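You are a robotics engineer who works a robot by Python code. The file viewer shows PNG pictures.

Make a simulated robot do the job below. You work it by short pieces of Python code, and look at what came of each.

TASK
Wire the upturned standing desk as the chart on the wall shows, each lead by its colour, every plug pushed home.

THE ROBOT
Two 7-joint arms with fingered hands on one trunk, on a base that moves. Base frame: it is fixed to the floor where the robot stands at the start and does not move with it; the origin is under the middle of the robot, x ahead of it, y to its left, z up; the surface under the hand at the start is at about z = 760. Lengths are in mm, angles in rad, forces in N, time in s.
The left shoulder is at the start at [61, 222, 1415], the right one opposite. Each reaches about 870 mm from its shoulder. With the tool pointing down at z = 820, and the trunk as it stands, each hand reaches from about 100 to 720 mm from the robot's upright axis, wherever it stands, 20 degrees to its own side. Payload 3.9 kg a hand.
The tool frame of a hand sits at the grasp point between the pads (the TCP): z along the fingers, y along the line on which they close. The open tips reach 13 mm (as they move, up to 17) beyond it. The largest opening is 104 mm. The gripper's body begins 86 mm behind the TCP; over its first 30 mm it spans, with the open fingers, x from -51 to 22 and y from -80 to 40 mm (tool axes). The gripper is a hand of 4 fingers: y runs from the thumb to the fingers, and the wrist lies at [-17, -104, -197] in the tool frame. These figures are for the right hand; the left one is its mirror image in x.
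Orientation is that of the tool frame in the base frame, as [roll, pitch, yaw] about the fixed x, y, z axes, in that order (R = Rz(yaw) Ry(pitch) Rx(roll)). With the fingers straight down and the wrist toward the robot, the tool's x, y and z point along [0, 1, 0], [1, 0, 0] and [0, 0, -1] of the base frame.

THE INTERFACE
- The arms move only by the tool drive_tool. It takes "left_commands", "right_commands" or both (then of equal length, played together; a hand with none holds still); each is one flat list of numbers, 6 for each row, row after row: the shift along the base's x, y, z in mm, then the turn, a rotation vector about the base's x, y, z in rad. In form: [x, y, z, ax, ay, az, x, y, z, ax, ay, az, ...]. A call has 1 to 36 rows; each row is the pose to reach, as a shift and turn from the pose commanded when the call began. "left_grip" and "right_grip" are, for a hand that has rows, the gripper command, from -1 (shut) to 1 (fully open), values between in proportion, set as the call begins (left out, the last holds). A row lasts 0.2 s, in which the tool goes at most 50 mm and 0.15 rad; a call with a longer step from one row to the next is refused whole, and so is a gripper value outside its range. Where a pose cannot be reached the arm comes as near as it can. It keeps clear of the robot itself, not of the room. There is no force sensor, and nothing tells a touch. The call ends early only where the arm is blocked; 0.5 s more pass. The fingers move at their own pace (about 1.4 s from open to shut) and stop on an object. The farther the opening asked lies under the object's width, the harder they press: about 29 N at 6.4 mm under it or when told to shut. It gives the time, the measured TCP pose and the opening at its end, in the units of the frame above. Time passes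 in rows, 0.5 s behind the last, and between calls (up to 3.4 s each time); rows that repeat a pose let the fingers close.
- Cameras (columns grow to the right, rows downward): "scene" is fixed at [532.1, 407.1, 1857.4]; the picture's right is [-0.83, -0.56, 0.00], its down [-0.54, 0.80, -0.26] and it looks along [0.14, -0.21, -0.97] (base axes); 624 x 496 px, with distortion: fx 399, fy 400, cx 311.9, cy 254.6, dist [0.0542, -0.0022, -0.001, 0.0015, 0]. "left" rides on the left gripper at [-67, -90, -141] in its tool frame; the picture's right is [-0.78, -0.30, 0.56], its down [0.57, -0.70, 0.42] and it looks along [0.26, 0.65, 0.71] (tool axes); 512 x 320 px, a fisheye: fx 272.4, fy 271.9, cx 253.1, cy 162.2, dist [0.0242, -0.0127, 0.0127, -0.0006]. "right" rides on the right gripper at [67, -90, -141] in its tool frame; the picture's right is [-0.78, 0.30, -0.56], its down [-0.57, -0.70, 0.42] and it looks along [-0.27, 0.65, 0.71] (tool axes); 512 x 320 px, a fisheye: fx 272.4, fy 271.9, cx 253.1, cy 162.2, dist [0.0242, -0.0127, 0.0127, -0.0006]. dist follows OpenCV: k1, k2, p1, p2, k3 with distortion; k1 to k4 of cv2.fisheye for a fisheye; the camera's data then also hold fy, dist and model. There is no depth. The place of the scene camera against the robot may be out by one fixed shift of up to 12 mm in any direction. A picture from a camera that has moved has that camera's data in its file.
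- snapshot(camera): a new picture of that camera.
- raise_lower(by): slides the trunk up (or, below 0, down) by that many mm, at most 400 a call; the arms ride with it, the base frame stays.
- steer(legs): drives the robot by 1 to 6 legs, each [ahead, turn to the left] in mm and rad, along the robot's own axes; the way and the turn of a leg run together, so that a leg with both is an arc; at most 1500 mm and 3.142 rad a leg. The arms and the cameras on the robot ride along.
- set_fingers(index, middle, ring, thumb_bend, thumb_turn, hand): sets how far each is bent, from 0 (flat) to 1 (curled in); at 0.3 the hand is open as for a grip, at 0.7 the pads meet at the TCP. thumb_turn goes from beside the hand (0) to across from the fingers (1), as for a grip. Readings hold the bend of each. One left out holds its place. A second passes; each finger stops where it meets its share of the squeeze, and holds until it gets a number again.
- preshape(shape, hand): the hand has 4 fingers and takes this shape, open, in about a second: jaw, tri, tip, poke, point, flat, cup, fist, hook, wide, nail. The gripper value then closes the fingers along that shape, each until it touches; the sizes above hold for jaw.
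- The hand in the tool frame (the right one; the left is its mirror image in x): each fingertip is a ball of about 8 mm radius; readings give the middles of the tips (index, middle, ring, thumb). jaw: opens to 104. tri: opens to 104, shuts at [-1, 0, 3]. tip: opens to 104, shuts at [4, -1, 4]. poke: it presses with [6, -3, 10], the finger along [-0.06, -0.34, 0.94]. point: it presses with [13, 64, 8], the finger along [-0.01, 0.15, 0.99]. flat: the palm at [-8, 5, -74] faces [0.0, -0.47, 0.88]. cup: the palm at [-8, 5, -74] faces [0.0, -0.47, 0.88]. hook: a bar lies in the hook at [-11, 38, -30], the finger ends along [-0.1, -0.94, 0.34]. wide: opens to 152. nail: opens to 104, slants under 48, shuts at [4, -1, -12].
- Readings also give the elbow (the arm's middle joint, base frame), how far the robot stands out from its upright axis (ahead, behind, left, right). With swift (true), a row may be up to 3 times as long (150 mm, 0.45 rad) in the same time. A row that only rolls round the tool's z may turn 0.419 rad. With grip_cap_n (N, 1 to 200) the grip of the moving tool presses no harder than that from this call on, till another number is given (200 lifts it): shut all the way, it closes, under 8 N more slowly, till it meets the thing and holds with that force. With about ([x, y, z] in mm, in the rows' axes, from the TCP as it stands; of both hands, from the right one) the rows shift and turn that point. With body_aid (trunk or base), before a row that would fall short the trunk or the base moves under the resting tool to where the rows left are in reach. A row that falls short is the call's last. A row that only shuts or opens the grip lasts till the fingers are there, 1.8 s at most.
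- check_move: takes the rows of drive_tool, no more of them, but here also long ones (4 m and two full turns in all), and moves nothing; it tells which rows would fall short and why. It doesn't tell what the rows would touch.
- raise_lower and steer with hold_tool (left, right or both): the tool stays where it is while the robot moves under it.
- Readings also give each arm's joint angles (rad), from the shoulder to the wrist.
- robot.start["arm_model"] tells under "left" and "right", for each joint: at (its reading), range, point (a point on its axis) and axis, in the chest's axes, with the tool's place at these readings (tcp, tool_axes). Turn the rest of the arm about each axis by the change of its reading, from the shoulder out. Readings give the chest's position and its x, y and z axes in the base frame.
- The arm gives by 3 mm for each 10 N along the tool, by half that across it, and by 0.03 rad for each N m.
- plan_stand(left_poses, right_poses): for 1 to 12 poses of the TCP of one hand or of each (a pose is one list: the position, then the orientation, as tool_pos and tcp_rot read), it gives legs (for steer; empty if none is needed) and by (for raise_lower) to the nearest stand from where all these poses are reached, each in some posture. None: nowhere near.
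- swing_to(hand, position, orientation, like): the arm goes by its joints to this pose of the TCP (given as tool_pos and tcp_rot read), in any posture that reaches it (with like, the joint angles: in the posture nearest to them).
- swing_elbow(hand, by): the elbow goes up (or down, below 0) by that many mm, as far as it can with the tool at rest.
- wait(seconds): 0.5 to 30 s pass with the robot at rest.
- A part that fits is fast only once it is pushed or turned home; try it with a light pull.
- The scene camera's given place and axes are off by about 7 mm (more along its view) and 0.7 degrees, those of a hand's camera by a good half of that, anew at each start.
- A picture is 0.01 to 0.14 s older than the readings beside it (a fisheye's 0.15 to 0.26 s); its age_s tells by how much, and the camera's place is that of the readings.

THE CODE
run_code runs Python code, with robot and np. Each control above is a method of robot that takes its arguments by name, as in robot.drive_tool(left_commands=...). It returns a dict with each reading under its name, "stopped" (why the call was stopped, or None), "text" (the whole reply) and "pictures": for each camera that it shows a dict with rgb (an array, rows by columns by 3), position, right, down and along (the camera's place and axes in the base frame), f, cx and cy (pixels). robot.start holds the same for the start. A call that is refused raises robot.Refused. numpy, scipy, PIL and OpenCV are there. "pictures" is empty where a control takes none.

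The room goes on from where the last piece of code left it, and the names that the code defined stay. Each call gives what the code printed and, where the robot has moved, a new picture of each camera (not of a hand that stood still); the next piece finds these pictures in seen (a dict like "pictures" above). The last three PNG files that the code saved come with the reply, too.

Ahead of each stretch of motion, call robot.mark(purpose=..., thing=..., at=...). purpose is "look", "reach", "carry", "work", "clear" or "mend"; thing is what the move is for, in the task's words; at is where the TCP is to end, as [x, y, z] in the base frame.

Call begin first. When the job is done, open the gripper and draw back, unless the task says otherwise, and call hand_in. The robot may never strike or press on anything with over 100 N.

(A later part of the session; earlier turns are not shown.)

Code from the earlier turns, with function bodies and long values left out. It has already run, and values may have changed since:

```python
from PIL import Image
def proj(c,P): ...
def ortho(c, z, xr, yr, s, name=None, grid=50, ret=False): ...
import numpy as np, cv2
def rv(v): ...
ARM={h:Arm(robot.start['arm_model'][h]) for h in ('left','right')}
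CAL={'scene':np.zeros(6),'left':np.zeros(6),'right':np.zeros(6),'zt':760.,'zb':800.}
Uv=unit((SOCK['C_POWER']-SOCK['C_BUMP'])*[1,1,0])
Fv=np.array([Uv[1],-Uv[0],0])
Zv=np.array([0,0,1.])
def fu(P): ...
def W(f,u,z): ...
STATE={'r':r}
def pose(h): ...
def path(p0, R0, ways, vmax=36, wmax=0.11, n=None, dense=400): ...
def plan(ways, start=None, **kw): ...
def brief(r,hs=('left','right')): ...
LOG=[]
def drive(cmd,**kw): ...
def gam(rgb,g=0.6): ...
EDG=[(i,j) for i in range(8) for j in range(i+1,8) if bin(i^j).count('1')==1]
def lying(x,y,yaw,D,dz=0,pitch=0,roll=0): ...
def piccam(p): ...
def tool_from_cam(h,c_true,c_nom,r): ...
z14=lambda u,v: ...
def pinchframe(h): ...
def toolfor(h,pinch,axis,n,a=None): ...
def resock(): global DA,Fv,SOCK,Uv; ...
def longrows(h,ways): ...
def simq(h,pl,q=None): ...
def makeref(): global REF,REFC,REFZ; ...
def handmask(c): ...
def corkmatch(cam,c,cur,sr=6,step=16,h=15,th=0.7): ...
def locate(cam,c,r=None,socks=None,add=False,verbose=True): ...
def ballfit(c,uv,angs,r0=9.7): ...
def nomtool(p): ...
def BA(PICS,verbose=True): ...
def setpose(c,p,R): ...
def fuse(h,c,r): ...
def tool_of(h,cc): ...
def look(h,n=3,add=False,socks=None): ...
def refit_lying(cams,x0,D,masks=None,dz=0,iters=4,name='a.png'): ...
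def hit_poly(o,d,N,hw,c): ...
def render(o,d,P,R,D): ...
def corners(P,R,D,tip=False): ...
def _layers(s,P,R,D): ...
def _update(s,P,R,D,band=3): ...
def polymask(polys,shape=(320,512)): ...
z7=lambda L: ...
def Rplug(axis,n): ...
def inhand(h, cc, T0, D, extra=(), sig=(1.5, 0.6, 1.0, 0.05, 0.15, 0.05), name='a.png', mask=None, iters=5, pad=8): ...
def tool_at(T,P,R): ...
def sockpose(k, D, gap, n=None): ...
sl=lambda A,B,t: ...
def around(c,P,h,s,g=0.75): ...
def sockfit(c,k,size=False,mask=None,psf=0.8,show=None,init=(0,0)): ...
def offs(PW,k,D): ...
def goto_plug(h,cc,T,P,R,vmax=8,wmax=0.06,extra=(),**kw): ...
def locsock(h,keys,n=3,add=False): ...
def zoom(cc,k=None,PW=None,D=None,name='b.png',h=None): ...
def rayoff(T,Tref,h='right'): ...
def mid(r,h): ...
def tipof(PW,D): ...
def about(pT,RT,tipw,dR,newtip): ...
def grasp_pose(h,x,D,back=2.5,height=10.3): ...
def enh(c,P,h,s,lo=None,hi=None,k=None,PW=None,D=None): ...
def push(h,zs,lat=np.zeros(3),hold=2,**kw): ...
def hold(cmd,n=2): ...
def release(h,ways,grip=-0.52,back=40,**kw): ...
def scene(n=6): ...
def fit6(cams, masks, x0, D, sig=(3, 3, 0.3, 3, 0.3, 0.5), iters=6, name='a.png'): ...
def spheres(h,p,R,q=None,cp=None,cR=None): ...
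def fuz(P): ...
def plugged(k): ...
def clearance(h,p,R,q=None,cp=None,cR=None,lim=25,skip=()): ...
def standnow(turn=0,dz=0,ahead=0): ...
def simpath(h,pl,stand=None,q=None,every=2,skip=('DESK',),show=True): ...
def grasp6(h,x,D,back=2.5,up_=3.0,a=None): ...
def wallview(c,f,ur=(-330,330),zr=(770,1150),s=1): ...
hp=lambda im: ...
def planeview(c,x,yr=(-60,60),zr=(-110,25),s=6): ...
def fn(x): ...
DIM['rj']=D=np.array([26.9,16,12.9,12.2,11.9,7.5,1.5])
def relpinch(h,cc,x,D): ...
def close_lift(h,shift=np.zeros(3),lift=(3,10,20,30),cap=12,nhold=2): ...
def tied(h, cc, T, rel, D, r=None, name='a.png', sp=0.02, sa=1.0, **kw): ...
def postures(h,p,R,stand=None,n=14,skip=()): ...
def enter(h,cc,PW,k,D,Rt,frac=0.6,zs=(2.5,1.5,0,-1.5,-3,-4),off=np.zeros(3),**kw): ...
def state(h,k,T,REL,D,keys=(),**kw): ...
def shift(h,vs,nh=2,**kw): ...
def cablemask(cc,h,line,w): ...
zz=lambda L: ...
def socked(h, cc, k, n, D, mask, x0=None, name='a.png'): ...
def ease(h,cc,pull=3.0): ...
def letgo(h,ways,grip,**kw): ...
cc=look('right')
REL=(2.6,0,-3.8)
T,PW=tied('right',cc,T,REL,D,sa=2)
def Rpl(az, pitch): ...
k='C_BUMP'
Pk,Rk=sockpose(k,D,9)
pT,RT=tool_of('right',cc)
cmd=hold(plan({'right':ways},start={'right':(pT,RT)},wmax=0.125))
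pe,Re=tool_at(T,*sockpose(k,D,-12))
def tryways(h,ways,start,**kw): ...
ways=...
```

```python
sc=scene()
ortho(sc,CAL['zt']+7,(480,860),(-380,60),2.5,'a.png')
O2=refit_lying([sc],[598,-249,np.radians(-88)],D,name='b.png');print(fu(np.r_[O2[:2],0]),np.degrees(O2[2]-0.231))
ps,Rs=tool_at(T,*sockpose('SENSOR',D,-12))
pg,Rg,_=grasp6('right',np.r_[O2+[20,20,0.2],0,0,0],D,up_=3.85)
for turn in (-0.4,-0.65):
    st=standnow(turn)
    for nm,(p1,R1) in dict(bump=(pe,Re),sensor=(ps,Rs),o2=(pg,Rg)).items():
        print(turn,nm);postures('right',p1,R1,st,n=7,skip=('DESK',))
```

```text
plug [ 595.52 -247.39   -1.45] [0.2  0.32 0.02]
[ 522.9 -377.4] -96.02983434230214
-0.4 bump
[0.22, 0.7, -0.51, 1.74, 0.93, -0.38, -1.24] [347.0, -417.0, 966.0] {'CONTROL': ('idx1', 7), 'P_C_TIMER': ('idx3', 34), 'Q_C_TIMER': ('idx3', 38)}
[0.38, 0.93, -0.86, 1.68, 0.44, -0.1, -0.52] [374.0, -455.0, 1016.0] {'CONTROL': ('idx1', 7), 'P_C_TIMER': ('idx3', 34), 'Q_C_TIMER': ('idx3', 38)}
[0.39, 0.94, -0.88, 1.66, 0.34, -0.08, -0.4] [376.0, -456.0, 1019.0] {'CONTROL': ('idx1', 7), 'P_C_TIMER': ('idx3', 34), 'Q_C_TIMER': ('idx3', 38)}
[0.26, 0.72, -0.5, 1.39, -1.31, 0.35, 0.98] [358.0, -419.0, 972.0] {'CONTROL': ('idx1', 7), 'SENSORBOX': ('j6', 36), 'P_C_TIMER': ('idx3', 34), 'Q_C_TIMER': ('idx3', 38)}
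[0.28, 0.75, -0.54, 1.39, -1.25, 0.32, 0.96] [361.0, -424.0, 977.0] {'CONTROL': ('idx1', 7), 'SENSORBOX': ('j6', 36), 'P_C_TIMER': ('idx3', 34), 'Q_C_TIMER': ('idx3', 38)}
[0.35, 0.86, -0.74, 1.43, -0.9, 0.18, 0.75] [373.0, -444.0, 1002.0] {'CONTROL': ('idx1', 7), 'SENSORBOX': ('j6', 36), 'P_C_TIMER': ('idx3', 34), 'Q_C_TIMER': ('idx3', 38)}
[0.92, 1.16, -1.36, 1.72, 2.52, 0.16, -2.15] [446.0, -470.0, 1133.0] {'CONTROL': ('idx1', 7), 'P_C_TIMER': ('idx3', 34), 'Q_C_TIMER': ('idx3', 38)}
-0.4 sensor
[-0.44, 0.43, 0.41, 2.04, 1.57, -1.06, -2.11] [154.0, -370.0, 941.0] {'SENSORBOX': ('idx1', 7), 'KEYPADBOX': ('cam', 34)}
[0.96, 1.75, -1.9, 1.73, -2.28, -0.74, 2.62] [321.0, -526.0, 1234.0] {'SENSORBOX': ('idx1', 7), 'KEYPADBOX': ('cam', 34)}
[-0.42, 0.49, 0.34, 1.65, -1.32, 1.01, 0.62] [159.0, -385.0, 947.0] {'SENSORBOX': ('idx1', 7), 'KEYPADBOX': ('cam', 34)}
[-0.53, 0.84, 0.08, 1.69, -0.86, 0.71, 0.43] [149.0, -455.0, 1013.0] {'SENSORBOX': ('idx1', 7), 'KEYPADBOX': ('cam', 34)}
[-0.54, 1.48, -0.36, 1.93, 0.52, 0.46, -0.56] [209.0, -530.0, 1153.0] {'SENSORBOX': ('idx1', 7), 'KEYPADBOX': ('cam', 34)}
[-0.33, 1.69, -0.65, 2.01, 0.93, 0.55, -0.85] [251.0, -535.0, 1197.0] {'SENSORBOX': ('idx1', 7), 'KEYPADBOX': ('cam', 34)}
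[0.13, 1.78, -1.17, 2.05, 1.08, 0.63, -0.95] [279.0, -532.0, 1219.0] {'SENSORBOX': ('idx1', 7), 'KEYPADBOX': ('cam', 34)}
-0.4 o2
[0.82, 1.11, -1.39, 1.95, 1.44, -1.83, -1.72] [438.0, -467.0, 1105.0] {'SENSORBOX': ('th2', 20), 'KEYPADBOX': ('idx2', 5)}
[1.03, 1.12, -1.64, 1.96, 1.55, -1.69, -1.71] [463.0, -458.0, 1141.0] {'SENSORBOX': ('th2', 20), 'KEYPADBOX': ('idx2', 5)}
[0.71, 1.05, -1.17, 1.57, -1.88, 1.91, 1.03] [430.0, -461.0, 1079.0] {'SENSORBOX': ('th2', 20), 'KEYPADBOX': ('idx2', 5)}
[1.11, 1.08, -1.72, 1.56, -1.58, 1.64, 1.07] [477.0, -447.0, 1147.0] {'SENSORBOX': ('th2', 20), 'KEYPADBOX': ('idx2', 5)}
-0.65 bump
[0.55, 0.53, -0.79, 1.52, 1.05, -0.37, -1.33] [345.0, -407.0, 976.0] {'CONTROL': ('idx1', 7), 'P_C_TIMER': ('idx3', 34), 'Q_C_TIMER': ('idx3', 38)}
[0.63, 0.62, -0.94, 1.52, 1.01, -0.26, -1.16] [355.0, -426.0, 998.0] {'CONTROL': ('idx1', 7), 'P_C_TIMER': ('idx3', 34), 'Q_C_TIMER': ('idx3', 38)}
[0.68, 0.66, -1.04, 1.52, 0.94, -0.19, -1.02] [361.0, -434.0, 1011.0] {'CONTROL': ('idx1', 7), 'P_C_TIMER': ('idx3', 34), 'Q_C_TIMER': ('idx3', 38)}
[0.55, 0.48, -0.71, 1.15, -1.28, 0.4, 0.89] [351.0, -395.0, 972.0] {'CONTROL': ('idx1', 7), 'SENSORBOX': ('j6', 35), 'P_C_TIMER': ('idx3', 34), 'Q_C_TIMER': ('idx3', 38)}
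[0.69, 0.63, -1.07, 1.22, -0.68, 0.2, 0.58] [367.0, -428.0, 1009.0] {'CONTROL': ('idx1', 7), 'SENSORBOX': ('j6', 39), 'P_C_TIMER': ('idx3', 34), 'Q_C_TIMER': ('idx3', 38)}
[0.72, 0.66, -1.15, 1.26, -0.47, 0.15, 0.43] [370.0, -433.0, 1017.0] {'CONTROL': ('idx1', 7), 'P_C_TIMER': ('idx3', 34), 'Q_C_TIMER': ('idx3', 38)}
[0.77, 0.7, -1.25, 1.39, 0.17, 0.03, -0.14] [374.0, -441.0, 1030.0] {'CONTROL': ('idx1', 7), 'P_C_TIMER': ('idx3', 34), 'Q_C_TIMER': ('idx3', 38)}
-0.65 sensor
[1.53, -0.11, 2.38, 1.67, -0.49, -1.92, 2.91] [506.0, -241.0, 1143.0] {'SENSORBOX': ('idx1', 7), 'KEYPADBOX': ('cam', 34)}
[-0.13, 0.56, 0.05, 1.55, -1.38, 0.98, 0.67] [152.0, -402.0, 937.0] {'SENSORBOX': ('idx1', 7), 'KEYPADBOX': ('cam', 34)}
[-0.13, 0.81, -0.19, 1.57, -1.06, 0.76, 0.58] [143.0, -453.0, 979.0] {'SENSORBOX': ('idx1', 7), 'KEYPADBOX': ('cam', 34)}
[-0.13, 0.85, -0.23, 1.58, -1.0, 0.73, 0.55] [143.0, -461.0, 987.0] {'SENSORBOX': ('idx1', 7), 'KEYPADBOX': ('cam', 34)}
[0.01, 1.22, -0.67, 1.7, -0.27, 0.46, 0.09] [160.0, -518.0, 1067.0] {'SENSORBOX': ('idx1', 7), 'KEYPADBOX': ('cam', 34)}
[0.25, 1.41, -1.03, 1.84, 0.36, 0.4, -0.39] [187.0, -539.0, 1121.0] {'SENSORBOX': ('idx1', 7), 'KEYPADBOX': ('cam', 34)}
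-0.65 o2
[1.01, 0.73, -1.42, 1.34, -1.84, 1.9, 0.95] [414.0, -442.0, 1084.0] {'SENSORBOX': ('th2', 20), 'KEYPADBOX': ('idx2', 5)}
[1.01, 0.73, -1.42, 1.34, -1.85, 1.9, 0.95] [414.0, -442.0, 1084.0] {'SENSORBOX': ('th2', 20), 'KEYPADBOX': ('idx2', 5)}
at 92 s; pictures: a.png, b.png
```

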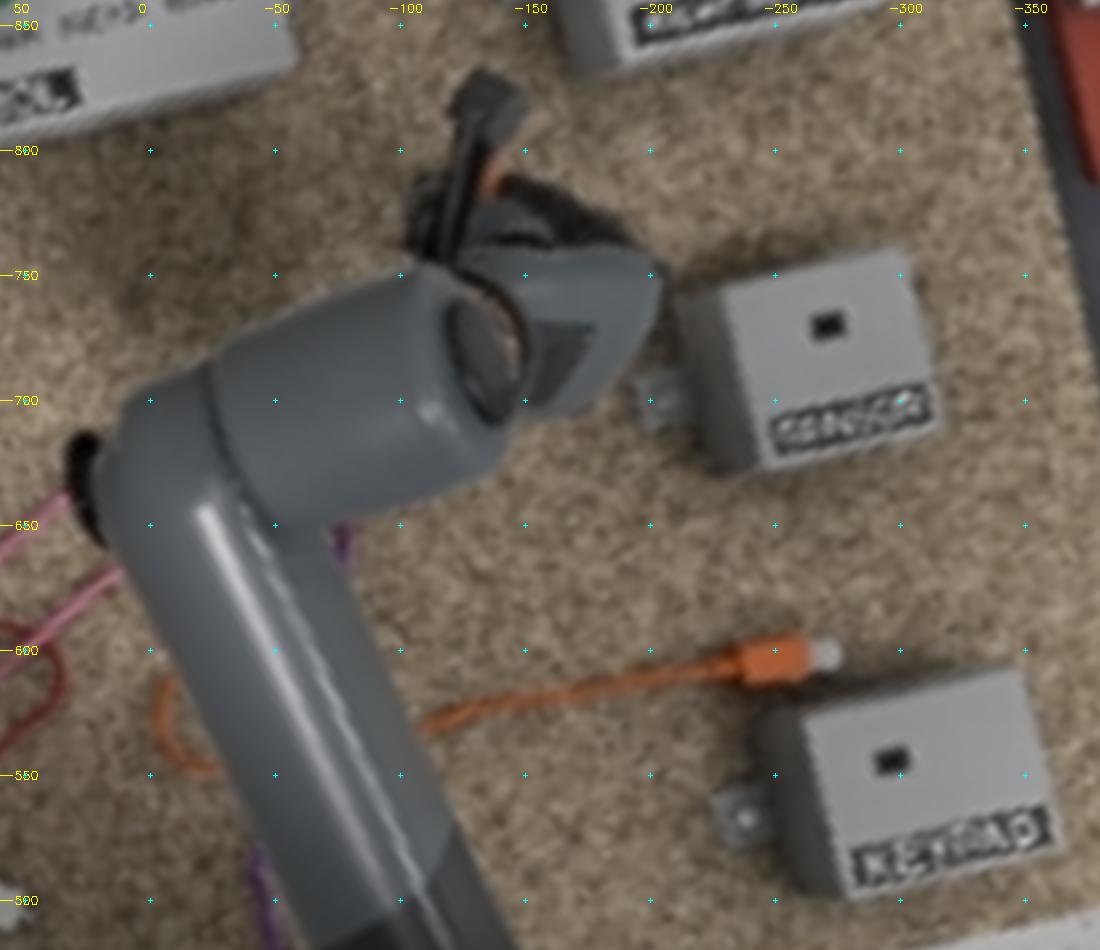

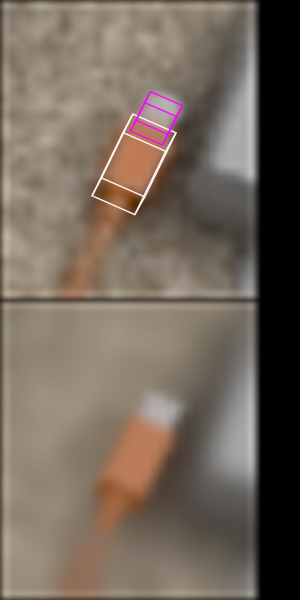

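```python
pm,Rm=tool_at(T,W(790,-232,868),Rpl(110,55))
q=simpath('right',path(pT,RT,[tool_at(T,W(745,-265,850),Rpl(30,15)),(pm,Rm)]),every=50)
for turn in (-0.2,-0.4,-0.65,-0.8):
    q=simpath('right',[(pm,Rm)],standnow(turn),q=q)
pl_,Rl_=pose('left');ql=None
for turn in (-0.2,-0.4,-0.65,-0.8):
    ql=simpath('left',[(pl_,Rl_)],standnow(turn),q=ql)
TL=grasp6('left',np.array([600,0,0,0,0,0.]),D,up_=3.85)[2]
for turn in (-0.65,-0.8):
    for kk in ('SENSOR','C_KEYS','KEYPAD'):
        print(turn,kk);postures('left',*tool_at(TL,*sockpose(kk,D,-12)),standnow(turn),n=4,skip=('DESK',))
    print('o2');postures('left',*grasp6('left',np.r_[O2+[25,25,-0.3],0,0,0],D,up_=3.85)[:2],standnow(turn),n=4,skip=('DESK',))
```

```text
0 [ 725. -284.  808.] [-0.15 -0.08  0.1   1.92 -0.83 -1.69  2.35] e 0 elb [ 318. -187.  894.] {}
23 [ 792. -233.  876.] [-0.15  0.61 -0.03  2.16  0.02 -1.44  0.44] e 0 elb [ 389. -358.  944.] {}
0 [ 792. -233.  876.] [ 0.11  0.58 -0.28  2.03  0.01 -1.46  0.45] e 0 elb [ 392. -362.  942.] {}
0 [ 792. -233.  876.] [ 0.35  0.48 -0.5   1.87  0.01 -1.44  0.44] e 0 elb [ 388. -359.  947.] {}
0 [ 792. -233.  876.] [ 0.6   0.3  -0.72  1.63  0.04 -1.37  0.44] e 0 elb [ 376. -348.  965.] {}
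0 [ 792. -233.  876.] [ 0.73  0.17 -0.84  1.48  0.08 -1.31  0.44] e 0 elb [ 367. -340.  982.] {}
0 [686.  38. 802.] [ 0.07  0.16 -0.62  1.9   0.21 -1.09  0.91] e 0 elb [251. 246. 897.] {}
0 [686.  38. 802.] [-0.09  0.27 -0.49  2.06  0.19 -1.07  0.98] e 0 elb [258. 266. 900.] {}
0 [686.  38. 802.] [-0.33  0.37 -0.3   2.22  0.19 -1.01  1.06] e 0 elb [263. 288. 918.] {}
0 [686.  38. 802.] [-0.51  0.4  -0.17  2.29  0.2  -0.95  1.1 ] e 0 elb [265. 297. 938.] {}
-0.65 SENSOR
[0.36, -0.37, -0.95, 0.95, -1.09, -0.65, 0.34] [375.0, 24.0, 942.0] {'SENSORBOX': ('th1', 7), 'KEYPADBOX': ('cam', 11)}
[0.58, -0.23, -1.2, 0.99, -0.81, -0.81, 0.49] [430.0, 37.0, 954.0] {'SENSORBOX': ('th1', 7), 'KEYPADBOX': ('cam', 11)}
[1.17, -0.09, -1.83, 1.11, -0.2, -1.04, 1.01] [531.0, 15.0, 1053.0] {'SENSORBOX': ('th1', 7), 'KEYPADBOX': ('cam', 11)}
-0.65 C_KEYS
[0.68, 0.62, -1.22, 1.43, -0.6, -0.48, 0.71] [536.0, 248.0, 1004.0] {'CONTROL': ('th1', 7), 'P_C_TIMER': ('th2', 4), 'Q_C_TIMER': ('th2', 10)}
[0.8, 0.67, -1.36, 1.43, -0.63, -0.52, 0.88] [556.0, 248.0, 1030.0] {'CONTROL': ('th1', 7), 'P_C_TIMER': ('th2', 4), 'Q_C_TIMER': ('th2', 10)}
[1.01, 0.72, -1.64, 1.43, -0.64, -0.59, 1.16] [586.0, 238.0, 1078.0] {'CONTROL': ('th1', 7), 'P_C_TIMER': ('th2', 4), 'Q_C_TIMER': ('th2', 10)}
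-0.65 KEYPAD
[-0.06, -0.36, -1.26, 1.16, -1.35, -0.84, 0.37] [274.0, 53.0, 923.0] {'KEYPADBOX': ('th1', 7)}
[-0.09, -0.37, -1.25, 1.15, -1.38, -0.83, 0.36] [269.0, 53.0, 924.0] {'KEYPADBOX': ('th1', 7)}
[0.34, -0.26, -1.51, 1.2, -0.92, -1.13, 0.51] [368.0, 51.0, 926.0] {'KEYPADBOX': ('th1', 7)}
[0.42, -0.22, -1.32, 1.5, 2.39, 1.19, -2.97] [395.0, 53.0, 932.0] {'KEYPADBOX': ('th1', 7)}
o2
[0.12, -0.16, -0.98, 1.49, -0.29, -0.98, 1.38] [340.0, 96.0, 905.0] {'SENSORBOX': ('idx2', 4), 'KEYPADBOX': ('th2', 26)}
[1.79, -0.01, -2.35, 1.61, 0.24, -0.67, -2.86] [559.0, -13.0, 1213.0] {'SENSORBOX': ('idx2', 4), 'KEYPADBOX': ('th2', 26)}
[0.89, 0.24, -1.29, 1.52, -2.83, 0.97, -1.25] [550.0, 121.0, 1011.0] {'SENSORBOX': ('idx2', 4), 'KEYPADBOX': ('th2', 26)}
[1.29, 0.22, -1.64, 1.48, -2.66, 0.86, -0.83] [588.0, 73.0, 1105.0] {'SENSORBOX': ('idx2', 4), 'KEYPADBOX': ('th2', 26)}
-0.8 SENSOR
[0.34, -0.22, -0.92, 1.13, -1.02, -0.75, 0.32] [399.0, 32.0, 926.0] {'SENSORBOX': ('th1', 7), 'KEYPADBOX': ('cam', 11)}
[0.37, -0.19, -0.96, 1.13, -0.98, -0.78, 0.34] [410.0, 34.0, 927.0] {'SENSORBOX': ('th1', 7), 'KEYPADBOX': ('cam', 11)}
[0.48, -0.1, -1.09, 1.15, -0.85, -0.86, 0.43] [443.0, 40.0, 935.0] {'SENSORBOX': ('th1', 7), 'KEYPADBOX': ('cam', 11)}
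-0.8 C_KEYS
[0.07, -0.27, -0.1, 1.67, 0.1, -0.57, -1.39] [353.0, 64.0, 908.0] {'CONTROL': ('th1', 7), 'P_C_TIMER': ('th2', 4), 'Q_C_TIMER': ('th2', 10)}
[0.16, 0.31, -0.54, 1.6, -0.29, -0.44, -0.32] [438.0, 193.0, 911.0] {'CONTROL': ('th1', 7), 'P_C_TIMER': ('th2', 4), 'Q_C_TIMER': ('th2', 10)}
[0.2, 0.4, -0.61, 1.59, -0.36, -0.44, -0.13] [456.0, 209.0, 921.0] {'CONTROL': ('th1', 7), 'P_C_TIMER': ('th2', 4), 'Q_C_TIMER': ('th2', 10)}
[0.21, 0.41, -0.62, 1.59, -0.37, -0.44, -0.11] [459.0, 211.0, 923.0] {'CONTROL': ('th1', 7), 'P_C_TIMER': ('th2', 4), 'Q_C_TIMER': ('th2', 10)}
-0.8 KEYPAD
[0.31, -0.17, -1.41, 1.29, -0.96, -1.18, 0.5] [386.0, 47.0, 917.0] {'KEYPADBOX': ('th1', 7)}
[-0.21, -0.37, -1.08, 1.24, -1.52, -0.78, 0.34] [257.0, 51.0, 925.0] {'KEYPADBOX': ('th1', 7)}
[0.76, -0.11, -1.7, 1.36, -0.51, -1.44, 0.78] [479.0, 9.0, 968.0] {'KEYPADBOX': ('th1', 7)}
o2
[0.51, 0.3, -1.29, 1.68, -0.09, -1.06, 2.01] [504.0, 135.0, 940.0] {'SENSORBOX': ('idx2', 4), 'KEYPADBOX': ('th2', 26)}
[1.74, 0.16, -2.36, 1.73, 0.21, -0.78, -2.85] [591.0, -28.0, 1214.0] {'SENSORBOX': ('idx2', 4), 'KEYPADBOX': ('th2', 26)}
at 92 s; pictures: none, as the robot has not moved
```

```python
ways=[tool_at(T,W(745,-265,850),Rpl(30,15)),(pm,Rm)]
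cmd=plan({'right':ways},start={'right':(pT,RT)},wmax=0.12)
r=drive(cmd)
r=robot.steer(legs=[[0,-0.7]],hold_tool='both');STATE['r']=r;LOG.append(r);brief(r)
cc=look('right')
T2,PW=tied('right',cc,T,REL,D,sa=2)
ways=[tool_at(T2,W(835,-208,856),Rpl(160,82)),tool_at(T2,Pk+Zv*8,Rk),tool_at(T2,Pk,Rk),(pe,Re)]
print(tryways('right',ways,tool_of('right',cc)))
sc=scene();ortho(sc,CAL['zt']+7,(420,960),(-380,260),1.8,'b.png');
```

```text
t 96.3 stopped None chest [188.6, 22.4, 1182.8] base [189.1, 20.1, 0.627]
right [824.5, -47.6, 877.6] [ 791.6 -235.5] [3.09, 0.319, 1.895] open 13.0 q [-0.197, 0.908, -0.112, 2.192, 0.169, -1.388, 0.696] elbow [491.3, -314.7, 999.8] tips [8.1, 12.0, 3.6] [0.0, -15.8, 1.3]
t 102.8 stopped None chest [188.6, 22.6, 1182.9] base [188.2, 19.0, -0.059]
left [656.8, 199.4, 800.3] [685.   43.4] [-3.0, 0.605, 2.076] open 23.6 q [-0.394, 0.258, -0.213, 2.244, 0.19, -1.04, 0.948] elbow [183.2, 309.9, 912.8] tips [-7.9, 17.8, 3.7] [0.3, -20.1, 3.2]
right [824.5, -38.6, 877.5] [ 793.7 -226.7] [3.089, 0.324, 1.906] open 9.9 q [0.71, 0.36, -0.859, 1.611, 0.14, -1.339, 0.545] elbow [460.0, -272.5, 991.4] tips [8.5, 11.7, 4.4] [0.5, -16.4, 3.6]
right matches 136 med 0.1 d [-0.0021  0.0008 -0.0009 -0.227  -0.3185  0.451 ]
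in hand change [-0.648  0.138 -0.171 -0.063  0.006 -0.144] sd [0.107 0.107 0.178 0.018 0.016 0.009] rms [7.3]
rel [ 1.92  0.67 -3.93]
(17, 'every row is in reach')
at 103 s; pictures: scene, right, left, a.png, b.png
```

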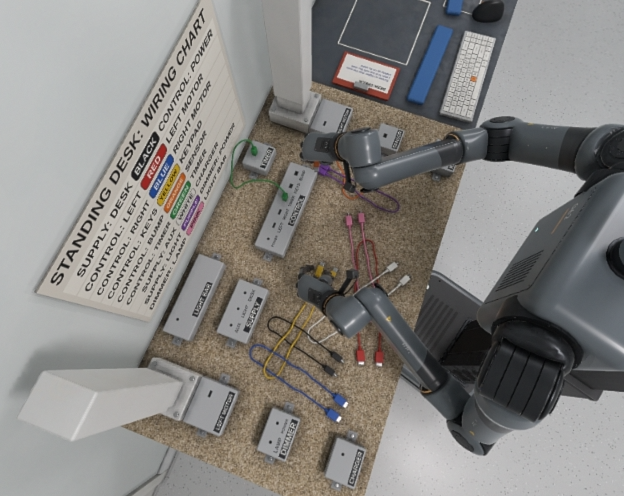

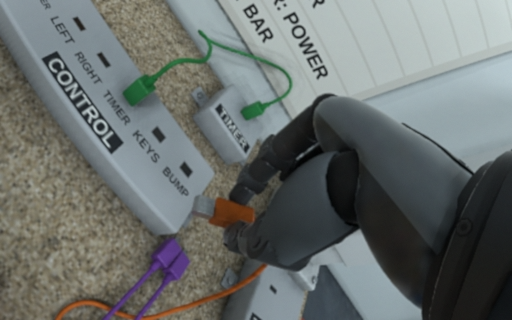

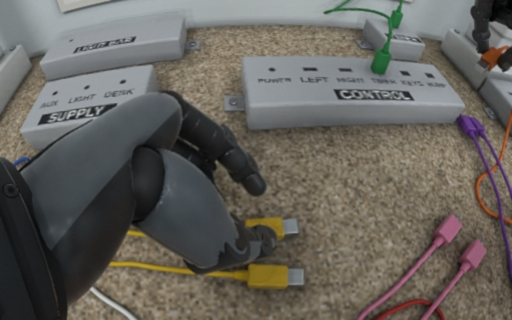

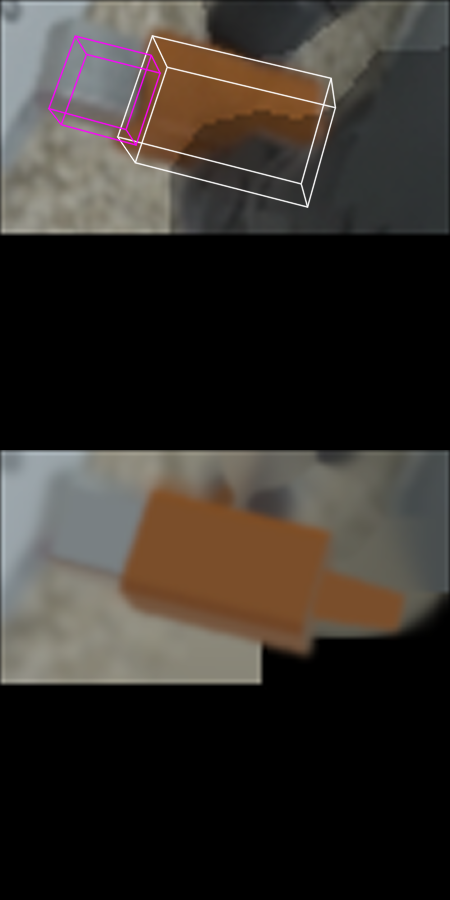

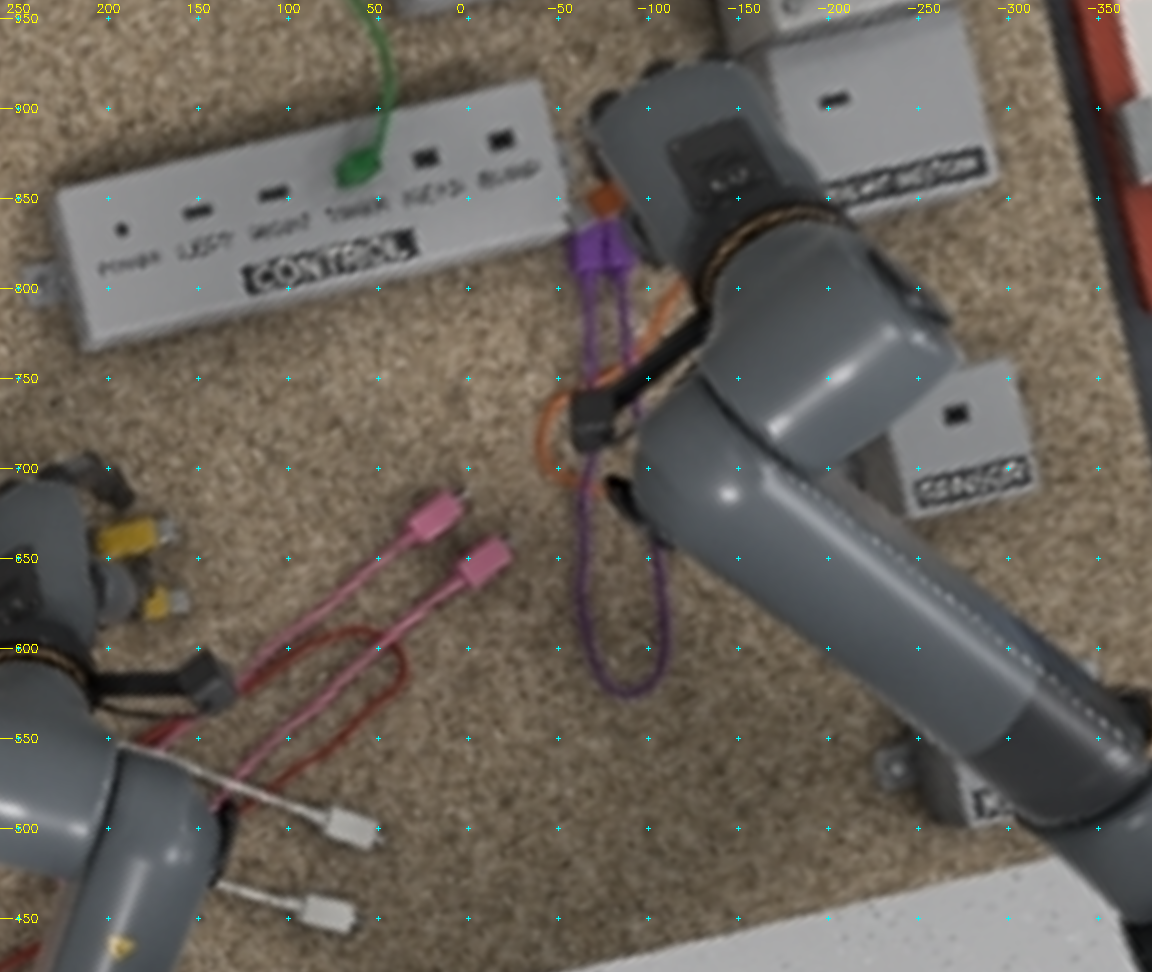

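```python
T=(T[0]*0.5+T2[0]*0.5,sl(T[1],T2[1],0.6))
ways=[tool_at(T,W(835,-208,856),Rpl(160,82)),tool_at(T,Pk+Zv*6,Rk),tool_at(T,Pk-Zv*2,Rk)]
r=drive(hold(plan({'right':ways},start={'right':tool_of('right',cc)})));STATE['cmd']=ways[-1]
cc,T,PW=state('right',k,T,REL,D,keys=['C_KEYS','C_BUMP','C_RIGHT'])
Image.fromarray(gam(cc['rgb'],0.75)).resize((1024,640),Image.LANCZOS).save('a.png')
```

```text
t 106.3 stopped None chest [188.6, 22.6, 1182.9] base [188.2, 19.0, -0.057]
right [868.5, -6.9, 836.2] [ 843.8 -206. ] [2.99, 0.93, 3.049] open 11.0 q [0.841, 0.682, -1.271, 1.471, 0.323, -0.14, -0.291] elbow [464.6, -345.6, 1043.8] tips [8.5, 11.7, 4.4] [1.5, -16.2, 3.0]
{'C_KEYS': ([0.04, -0.28], [0.19, -0.11], 7.3), 'C_BUMP': ([-0.03, -0.33], [0.15, -0.24], 6.2), 'C_RIGHT': ([0.02, -0.57], [0.27, -0.48], 7.7)}
right matches 46 med 0.13 d [-0.0064  0.0002  0.0015  0.0708 -0.4811  0.8884]
lag (tool - command) [ 1.35 -1.37  0.43] [ 0.006  0.001 -0.   ]
in hand change [ 0.133  0.332 -0.059 -0.018  0.034 -0.208] sd [0.143 0.103 0.186 0.019 0.016 0.01 ] rms [13.2]
rel [ 2.73  0.97 -3.75]
TIP [1.83 4.32 6.57] [ 0.031  0.213 -0.014]
at 106 s; pictures: scene, right, b.png, a.png
```

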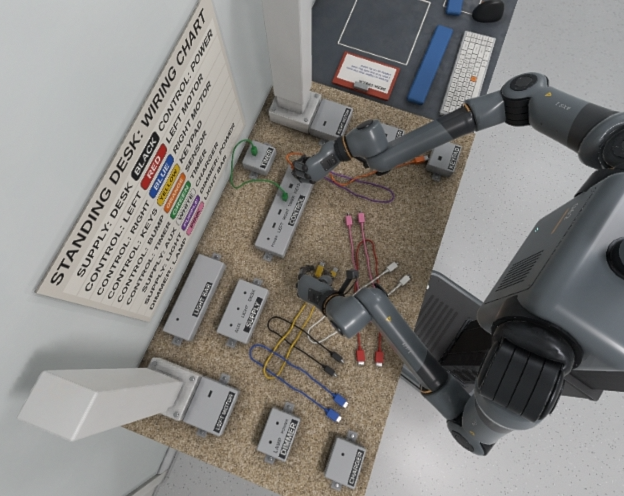

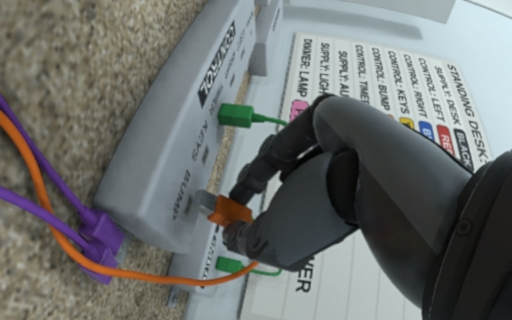

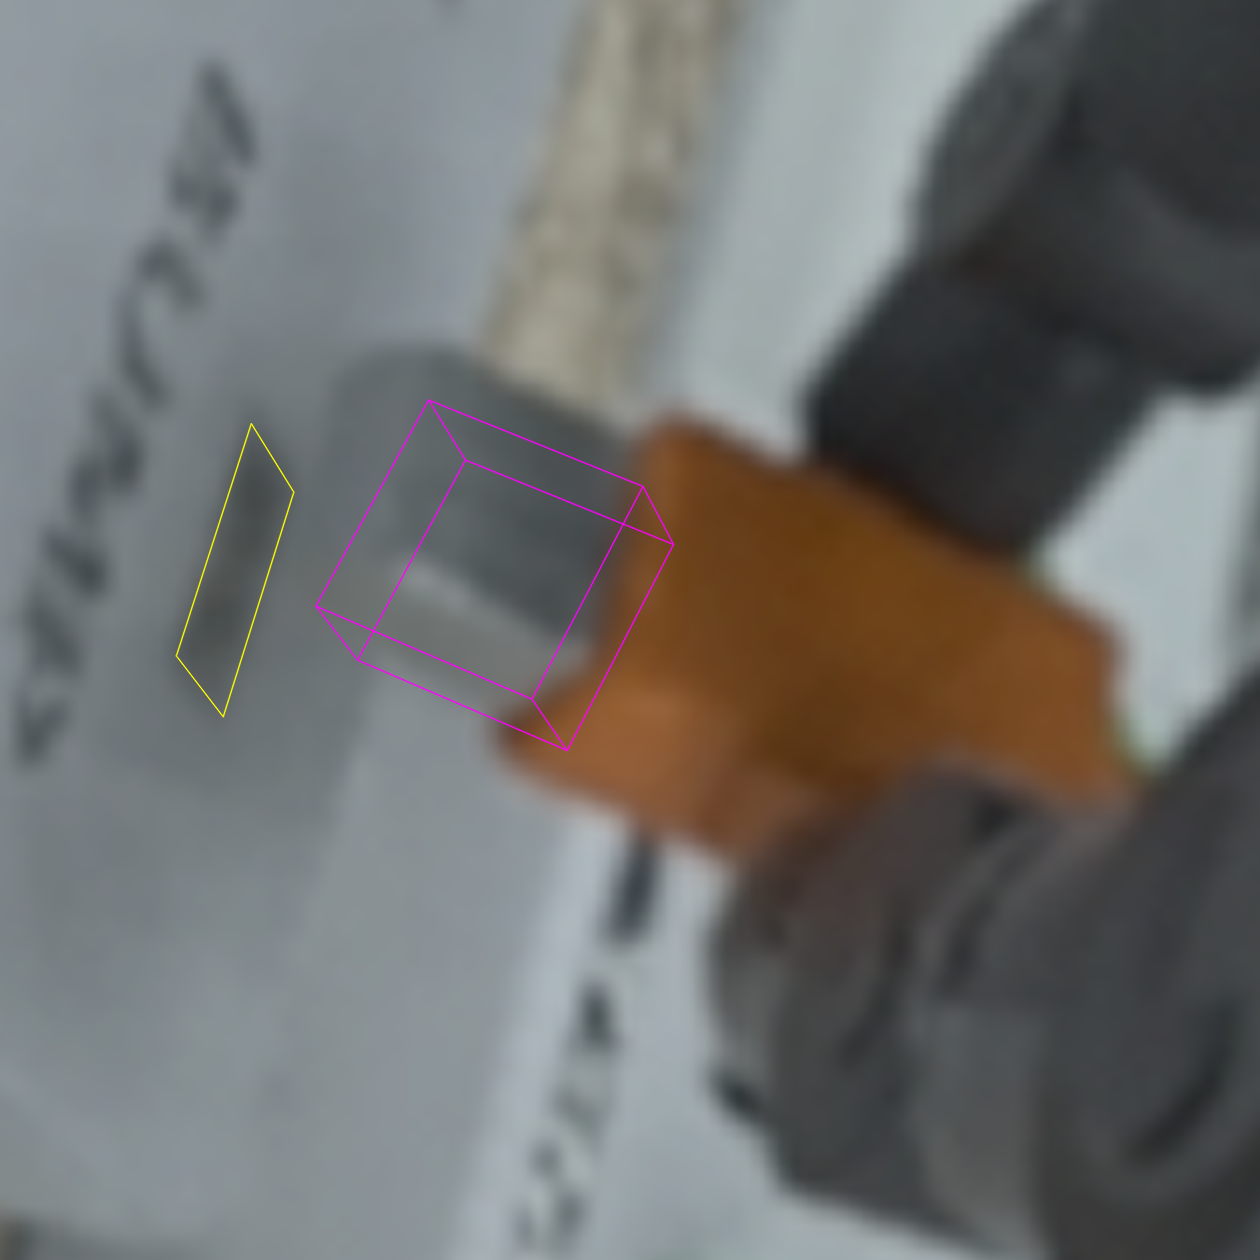

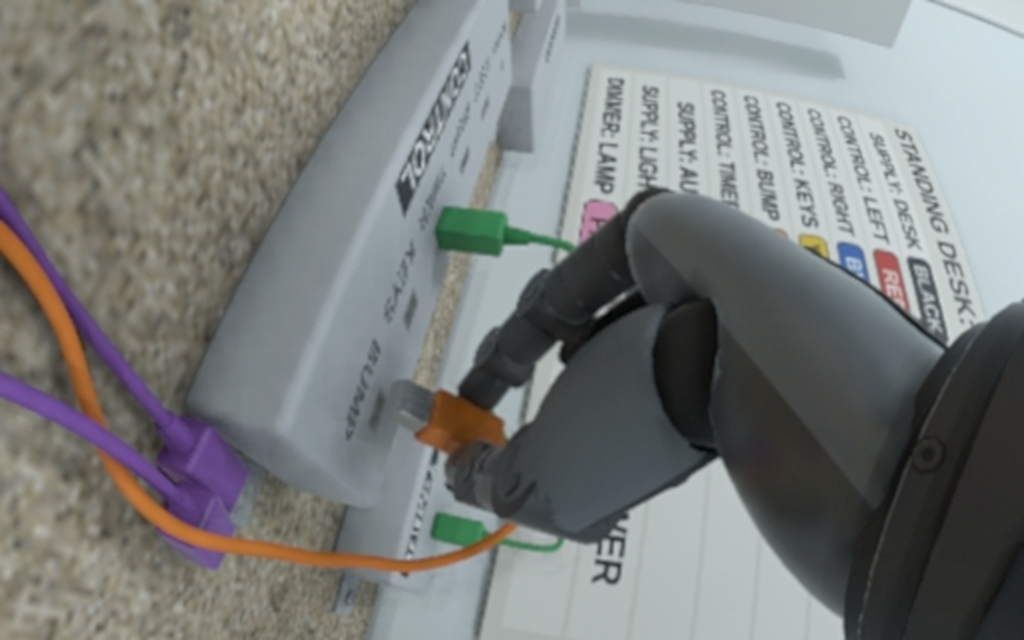

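```python
cl=look('left');sc=scene()
Image.fromarray(np.hstack([around(cl,PW[0],22,14),around(sc,PW[0],22,14)])).save('b.png')
Tb=T
for pit in (-0.5,-0.25,0.25,0.5):
    Tq=(Tb[0],Tb[1]@rv([0,pit,0]))
    Tn,PWn=tied('right',cc,Tq,REL,D,sp=0.3,sa=2,name='p%d.png'%(pit*100),iters=7);print('TIP',*offs(PWn,k,D))
Image.fromarray(np.hstack([np.array(Image.open('p%d.png'%(pit*100))) for pit in (-0.5,-0.25,0.25,0.5)])).save('a.png')
Image.fromarray(np.hstack([around(cl,PW[0],22,14),around(sc,PW[0],22,14)])).save('b.png')
```

```text
left matches 340 med 0.09 d [ 0.0001  0.0019 -0.002  -0.4069 -0.8377  0.5704]
in hand change [ 1.201  0.749 -0.189  0.138 -0.23   0.142] sd [0.091 0.066 0.17  0.012 0.009 0.005] rms [9.0]
rel [ 2.82 -0.33 -4.78]
TIP [-17.47   0.24   9.5 ] [-0.643  0.026 -0.001]
in hand change [ 2.001  0.543 -0.08   0.121 -0.489  0.161] sd [0.077 0.065 0.172 0.013 0.009 0.006] rms [8.7]
rel [ 2.22 -0.61 -5.59]
TIP [-16.74   0.44   9.59] [-0.651  0.024  0.   ]
in hand change [ 0.085  0.706  0.046  0.007 -0.002 -0.092] sd [0.179 0.086 0.185 0.019 0.015 0.009] rms [11.9]
rel [ 2.6   0.92 -3.76]
TIP [8.53 6.56 9.27] [0.273 0.299 0.045]
in hand change [ 2.853  0.615 -0.087  0.019 -0.051 -0.092] sd [0.261 0.11  0.179 0.019 0.018 0.008] rms [12.7]
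rel [ 5.17  1.03 -4.18]
TIP [15.05  6.65 10.01] [0.458 0.288 0.096]
at 106 s; pictures: p50.png, a.png, b.png
```

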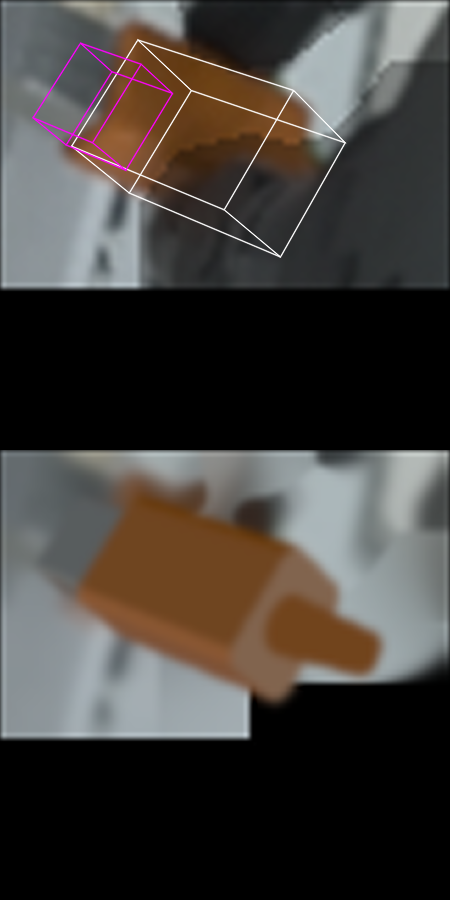

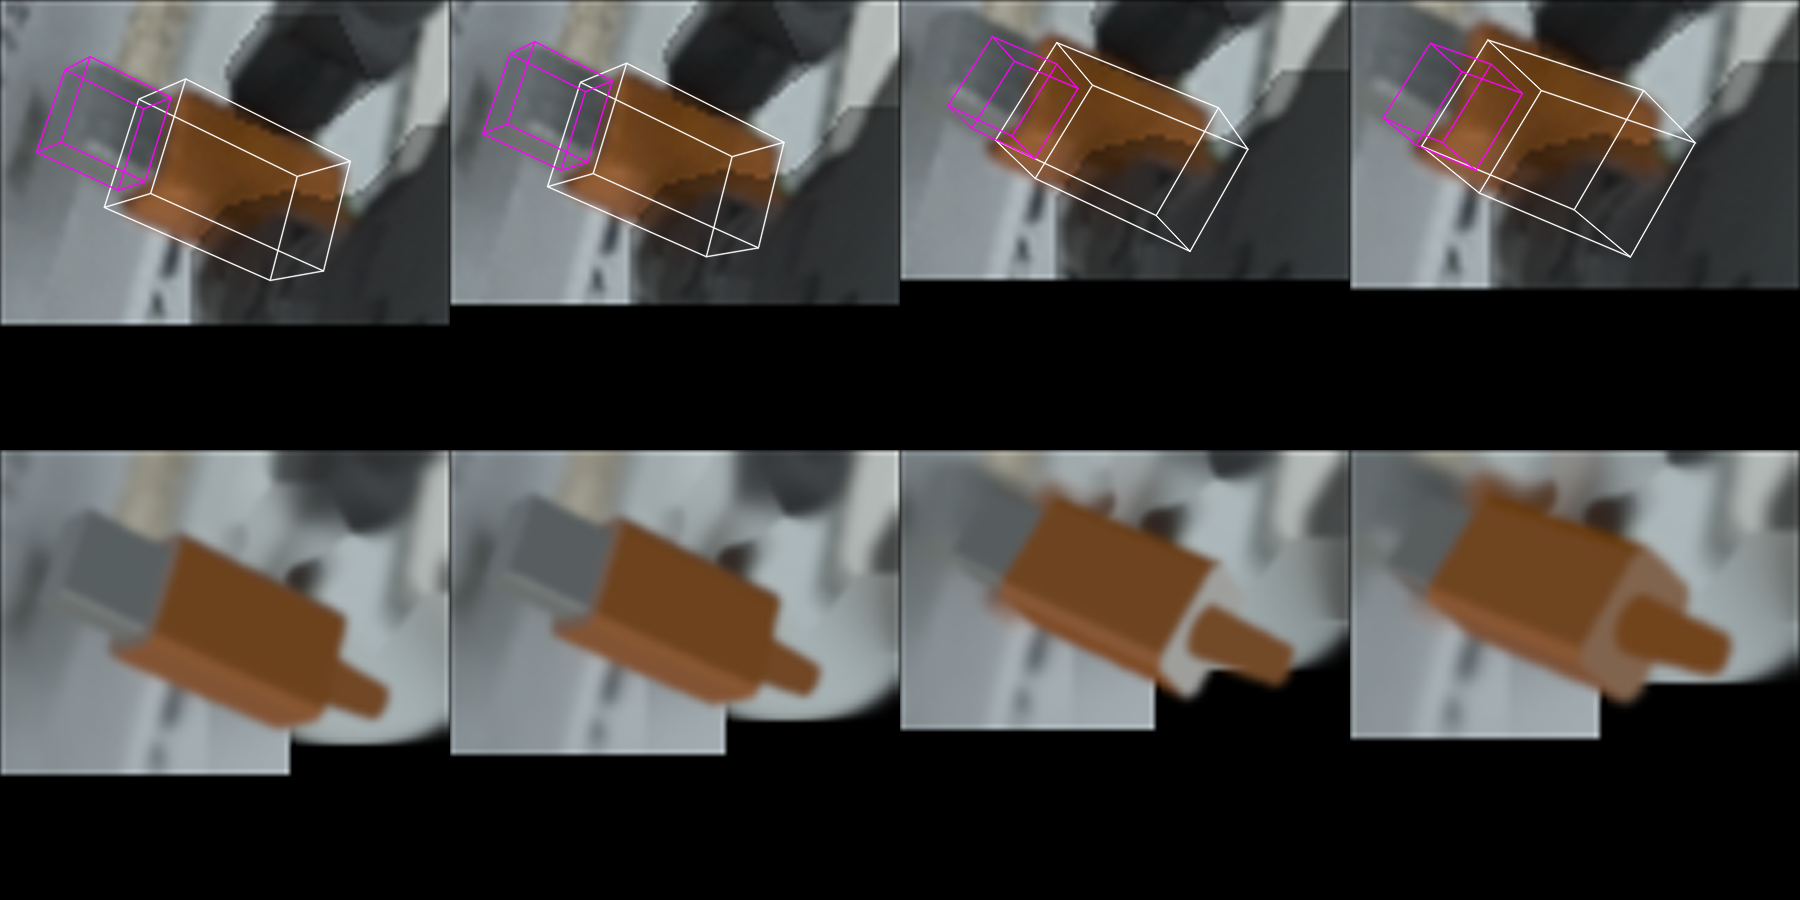

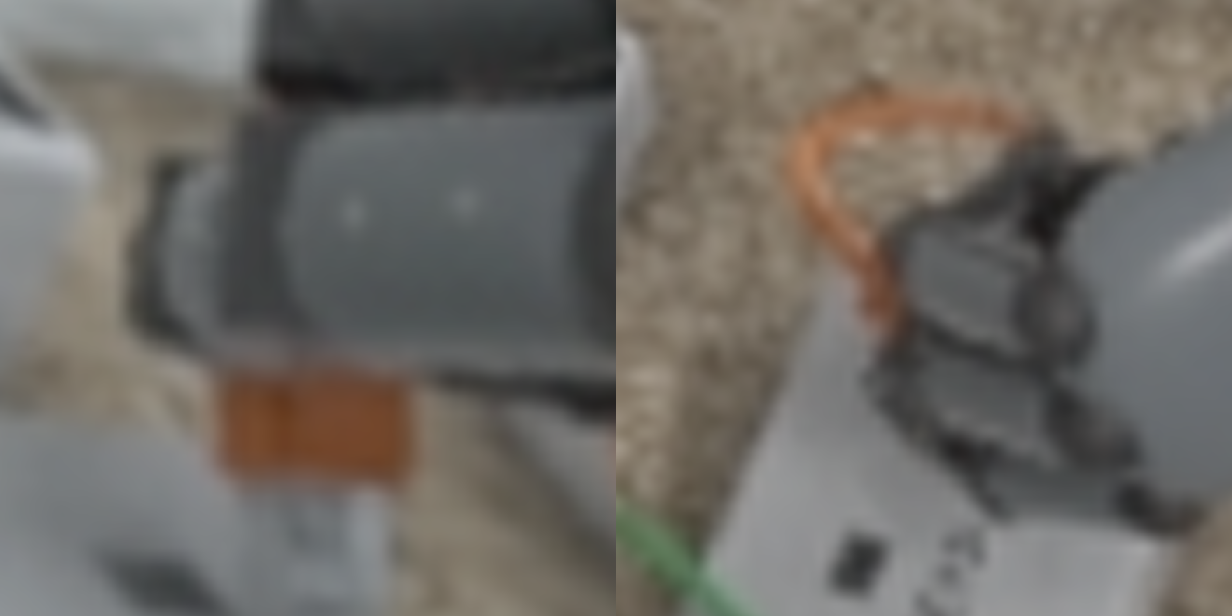

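```python
Tq=(Tb[0],Tb[1]@rv([0.12,-0.7,0.15]))
Tn,PWn=tied('right',cc,Tq,REL,D,sp=0.3,sa=2,iters=7,name=None);print('TIP',*offs(PWn,k,D))
def overlay(c,PW,D,hh=30,s=12,k=None,g=0.75):
    P=PW[0]+PW[1][:,0]*6;u,v=proj(c,P);im=around(c,P,hh,s,g);f=lambda Q:tuple((((proj(c,Q)-[u-hh,v-hh])*s)*16).astype(int))
    for tip in (False,True):
        Q=corners(*PW,D,tip)
        for i,j in EDG: cv2.line(im,f(Q[i]),f(Q[j]),(255,0,255) if tip else (255,255,255),1,cv2.LINE_AA,4)
    return im
Image.fromarray(np.hstack([overlay(cl,PWn,D),overlay(cc,PWn,D),overlay(sc,PWn,D)])).save('a.png')
print(fuz(cl['position']),proj(cl,PWn[0]))
Image.fromarray(gam(cl['rgb'],0.75)).resize((1536,960),Image.LANCZOS).save('b.png')
ortho(sc,CAL['zt']+7,(480,960),(-380,100),2.2,'c.png');
```

```text
in hand change [ 0.557  0.088 -0.211  0.072 -0.027  0.028] sd [0.117 0.078 0.165 0.016 0.009 0.005] rms [8.8]
rel [ 3.04 -0.29 -4.09]
TIP [-18.23   0.     9.82] [-0.646  0.031  0.082]
[611.31119682  54.95056414 961.02430795] [440.96995725  57.38248933]
at 106 s; pictures: b.png, c.png
```

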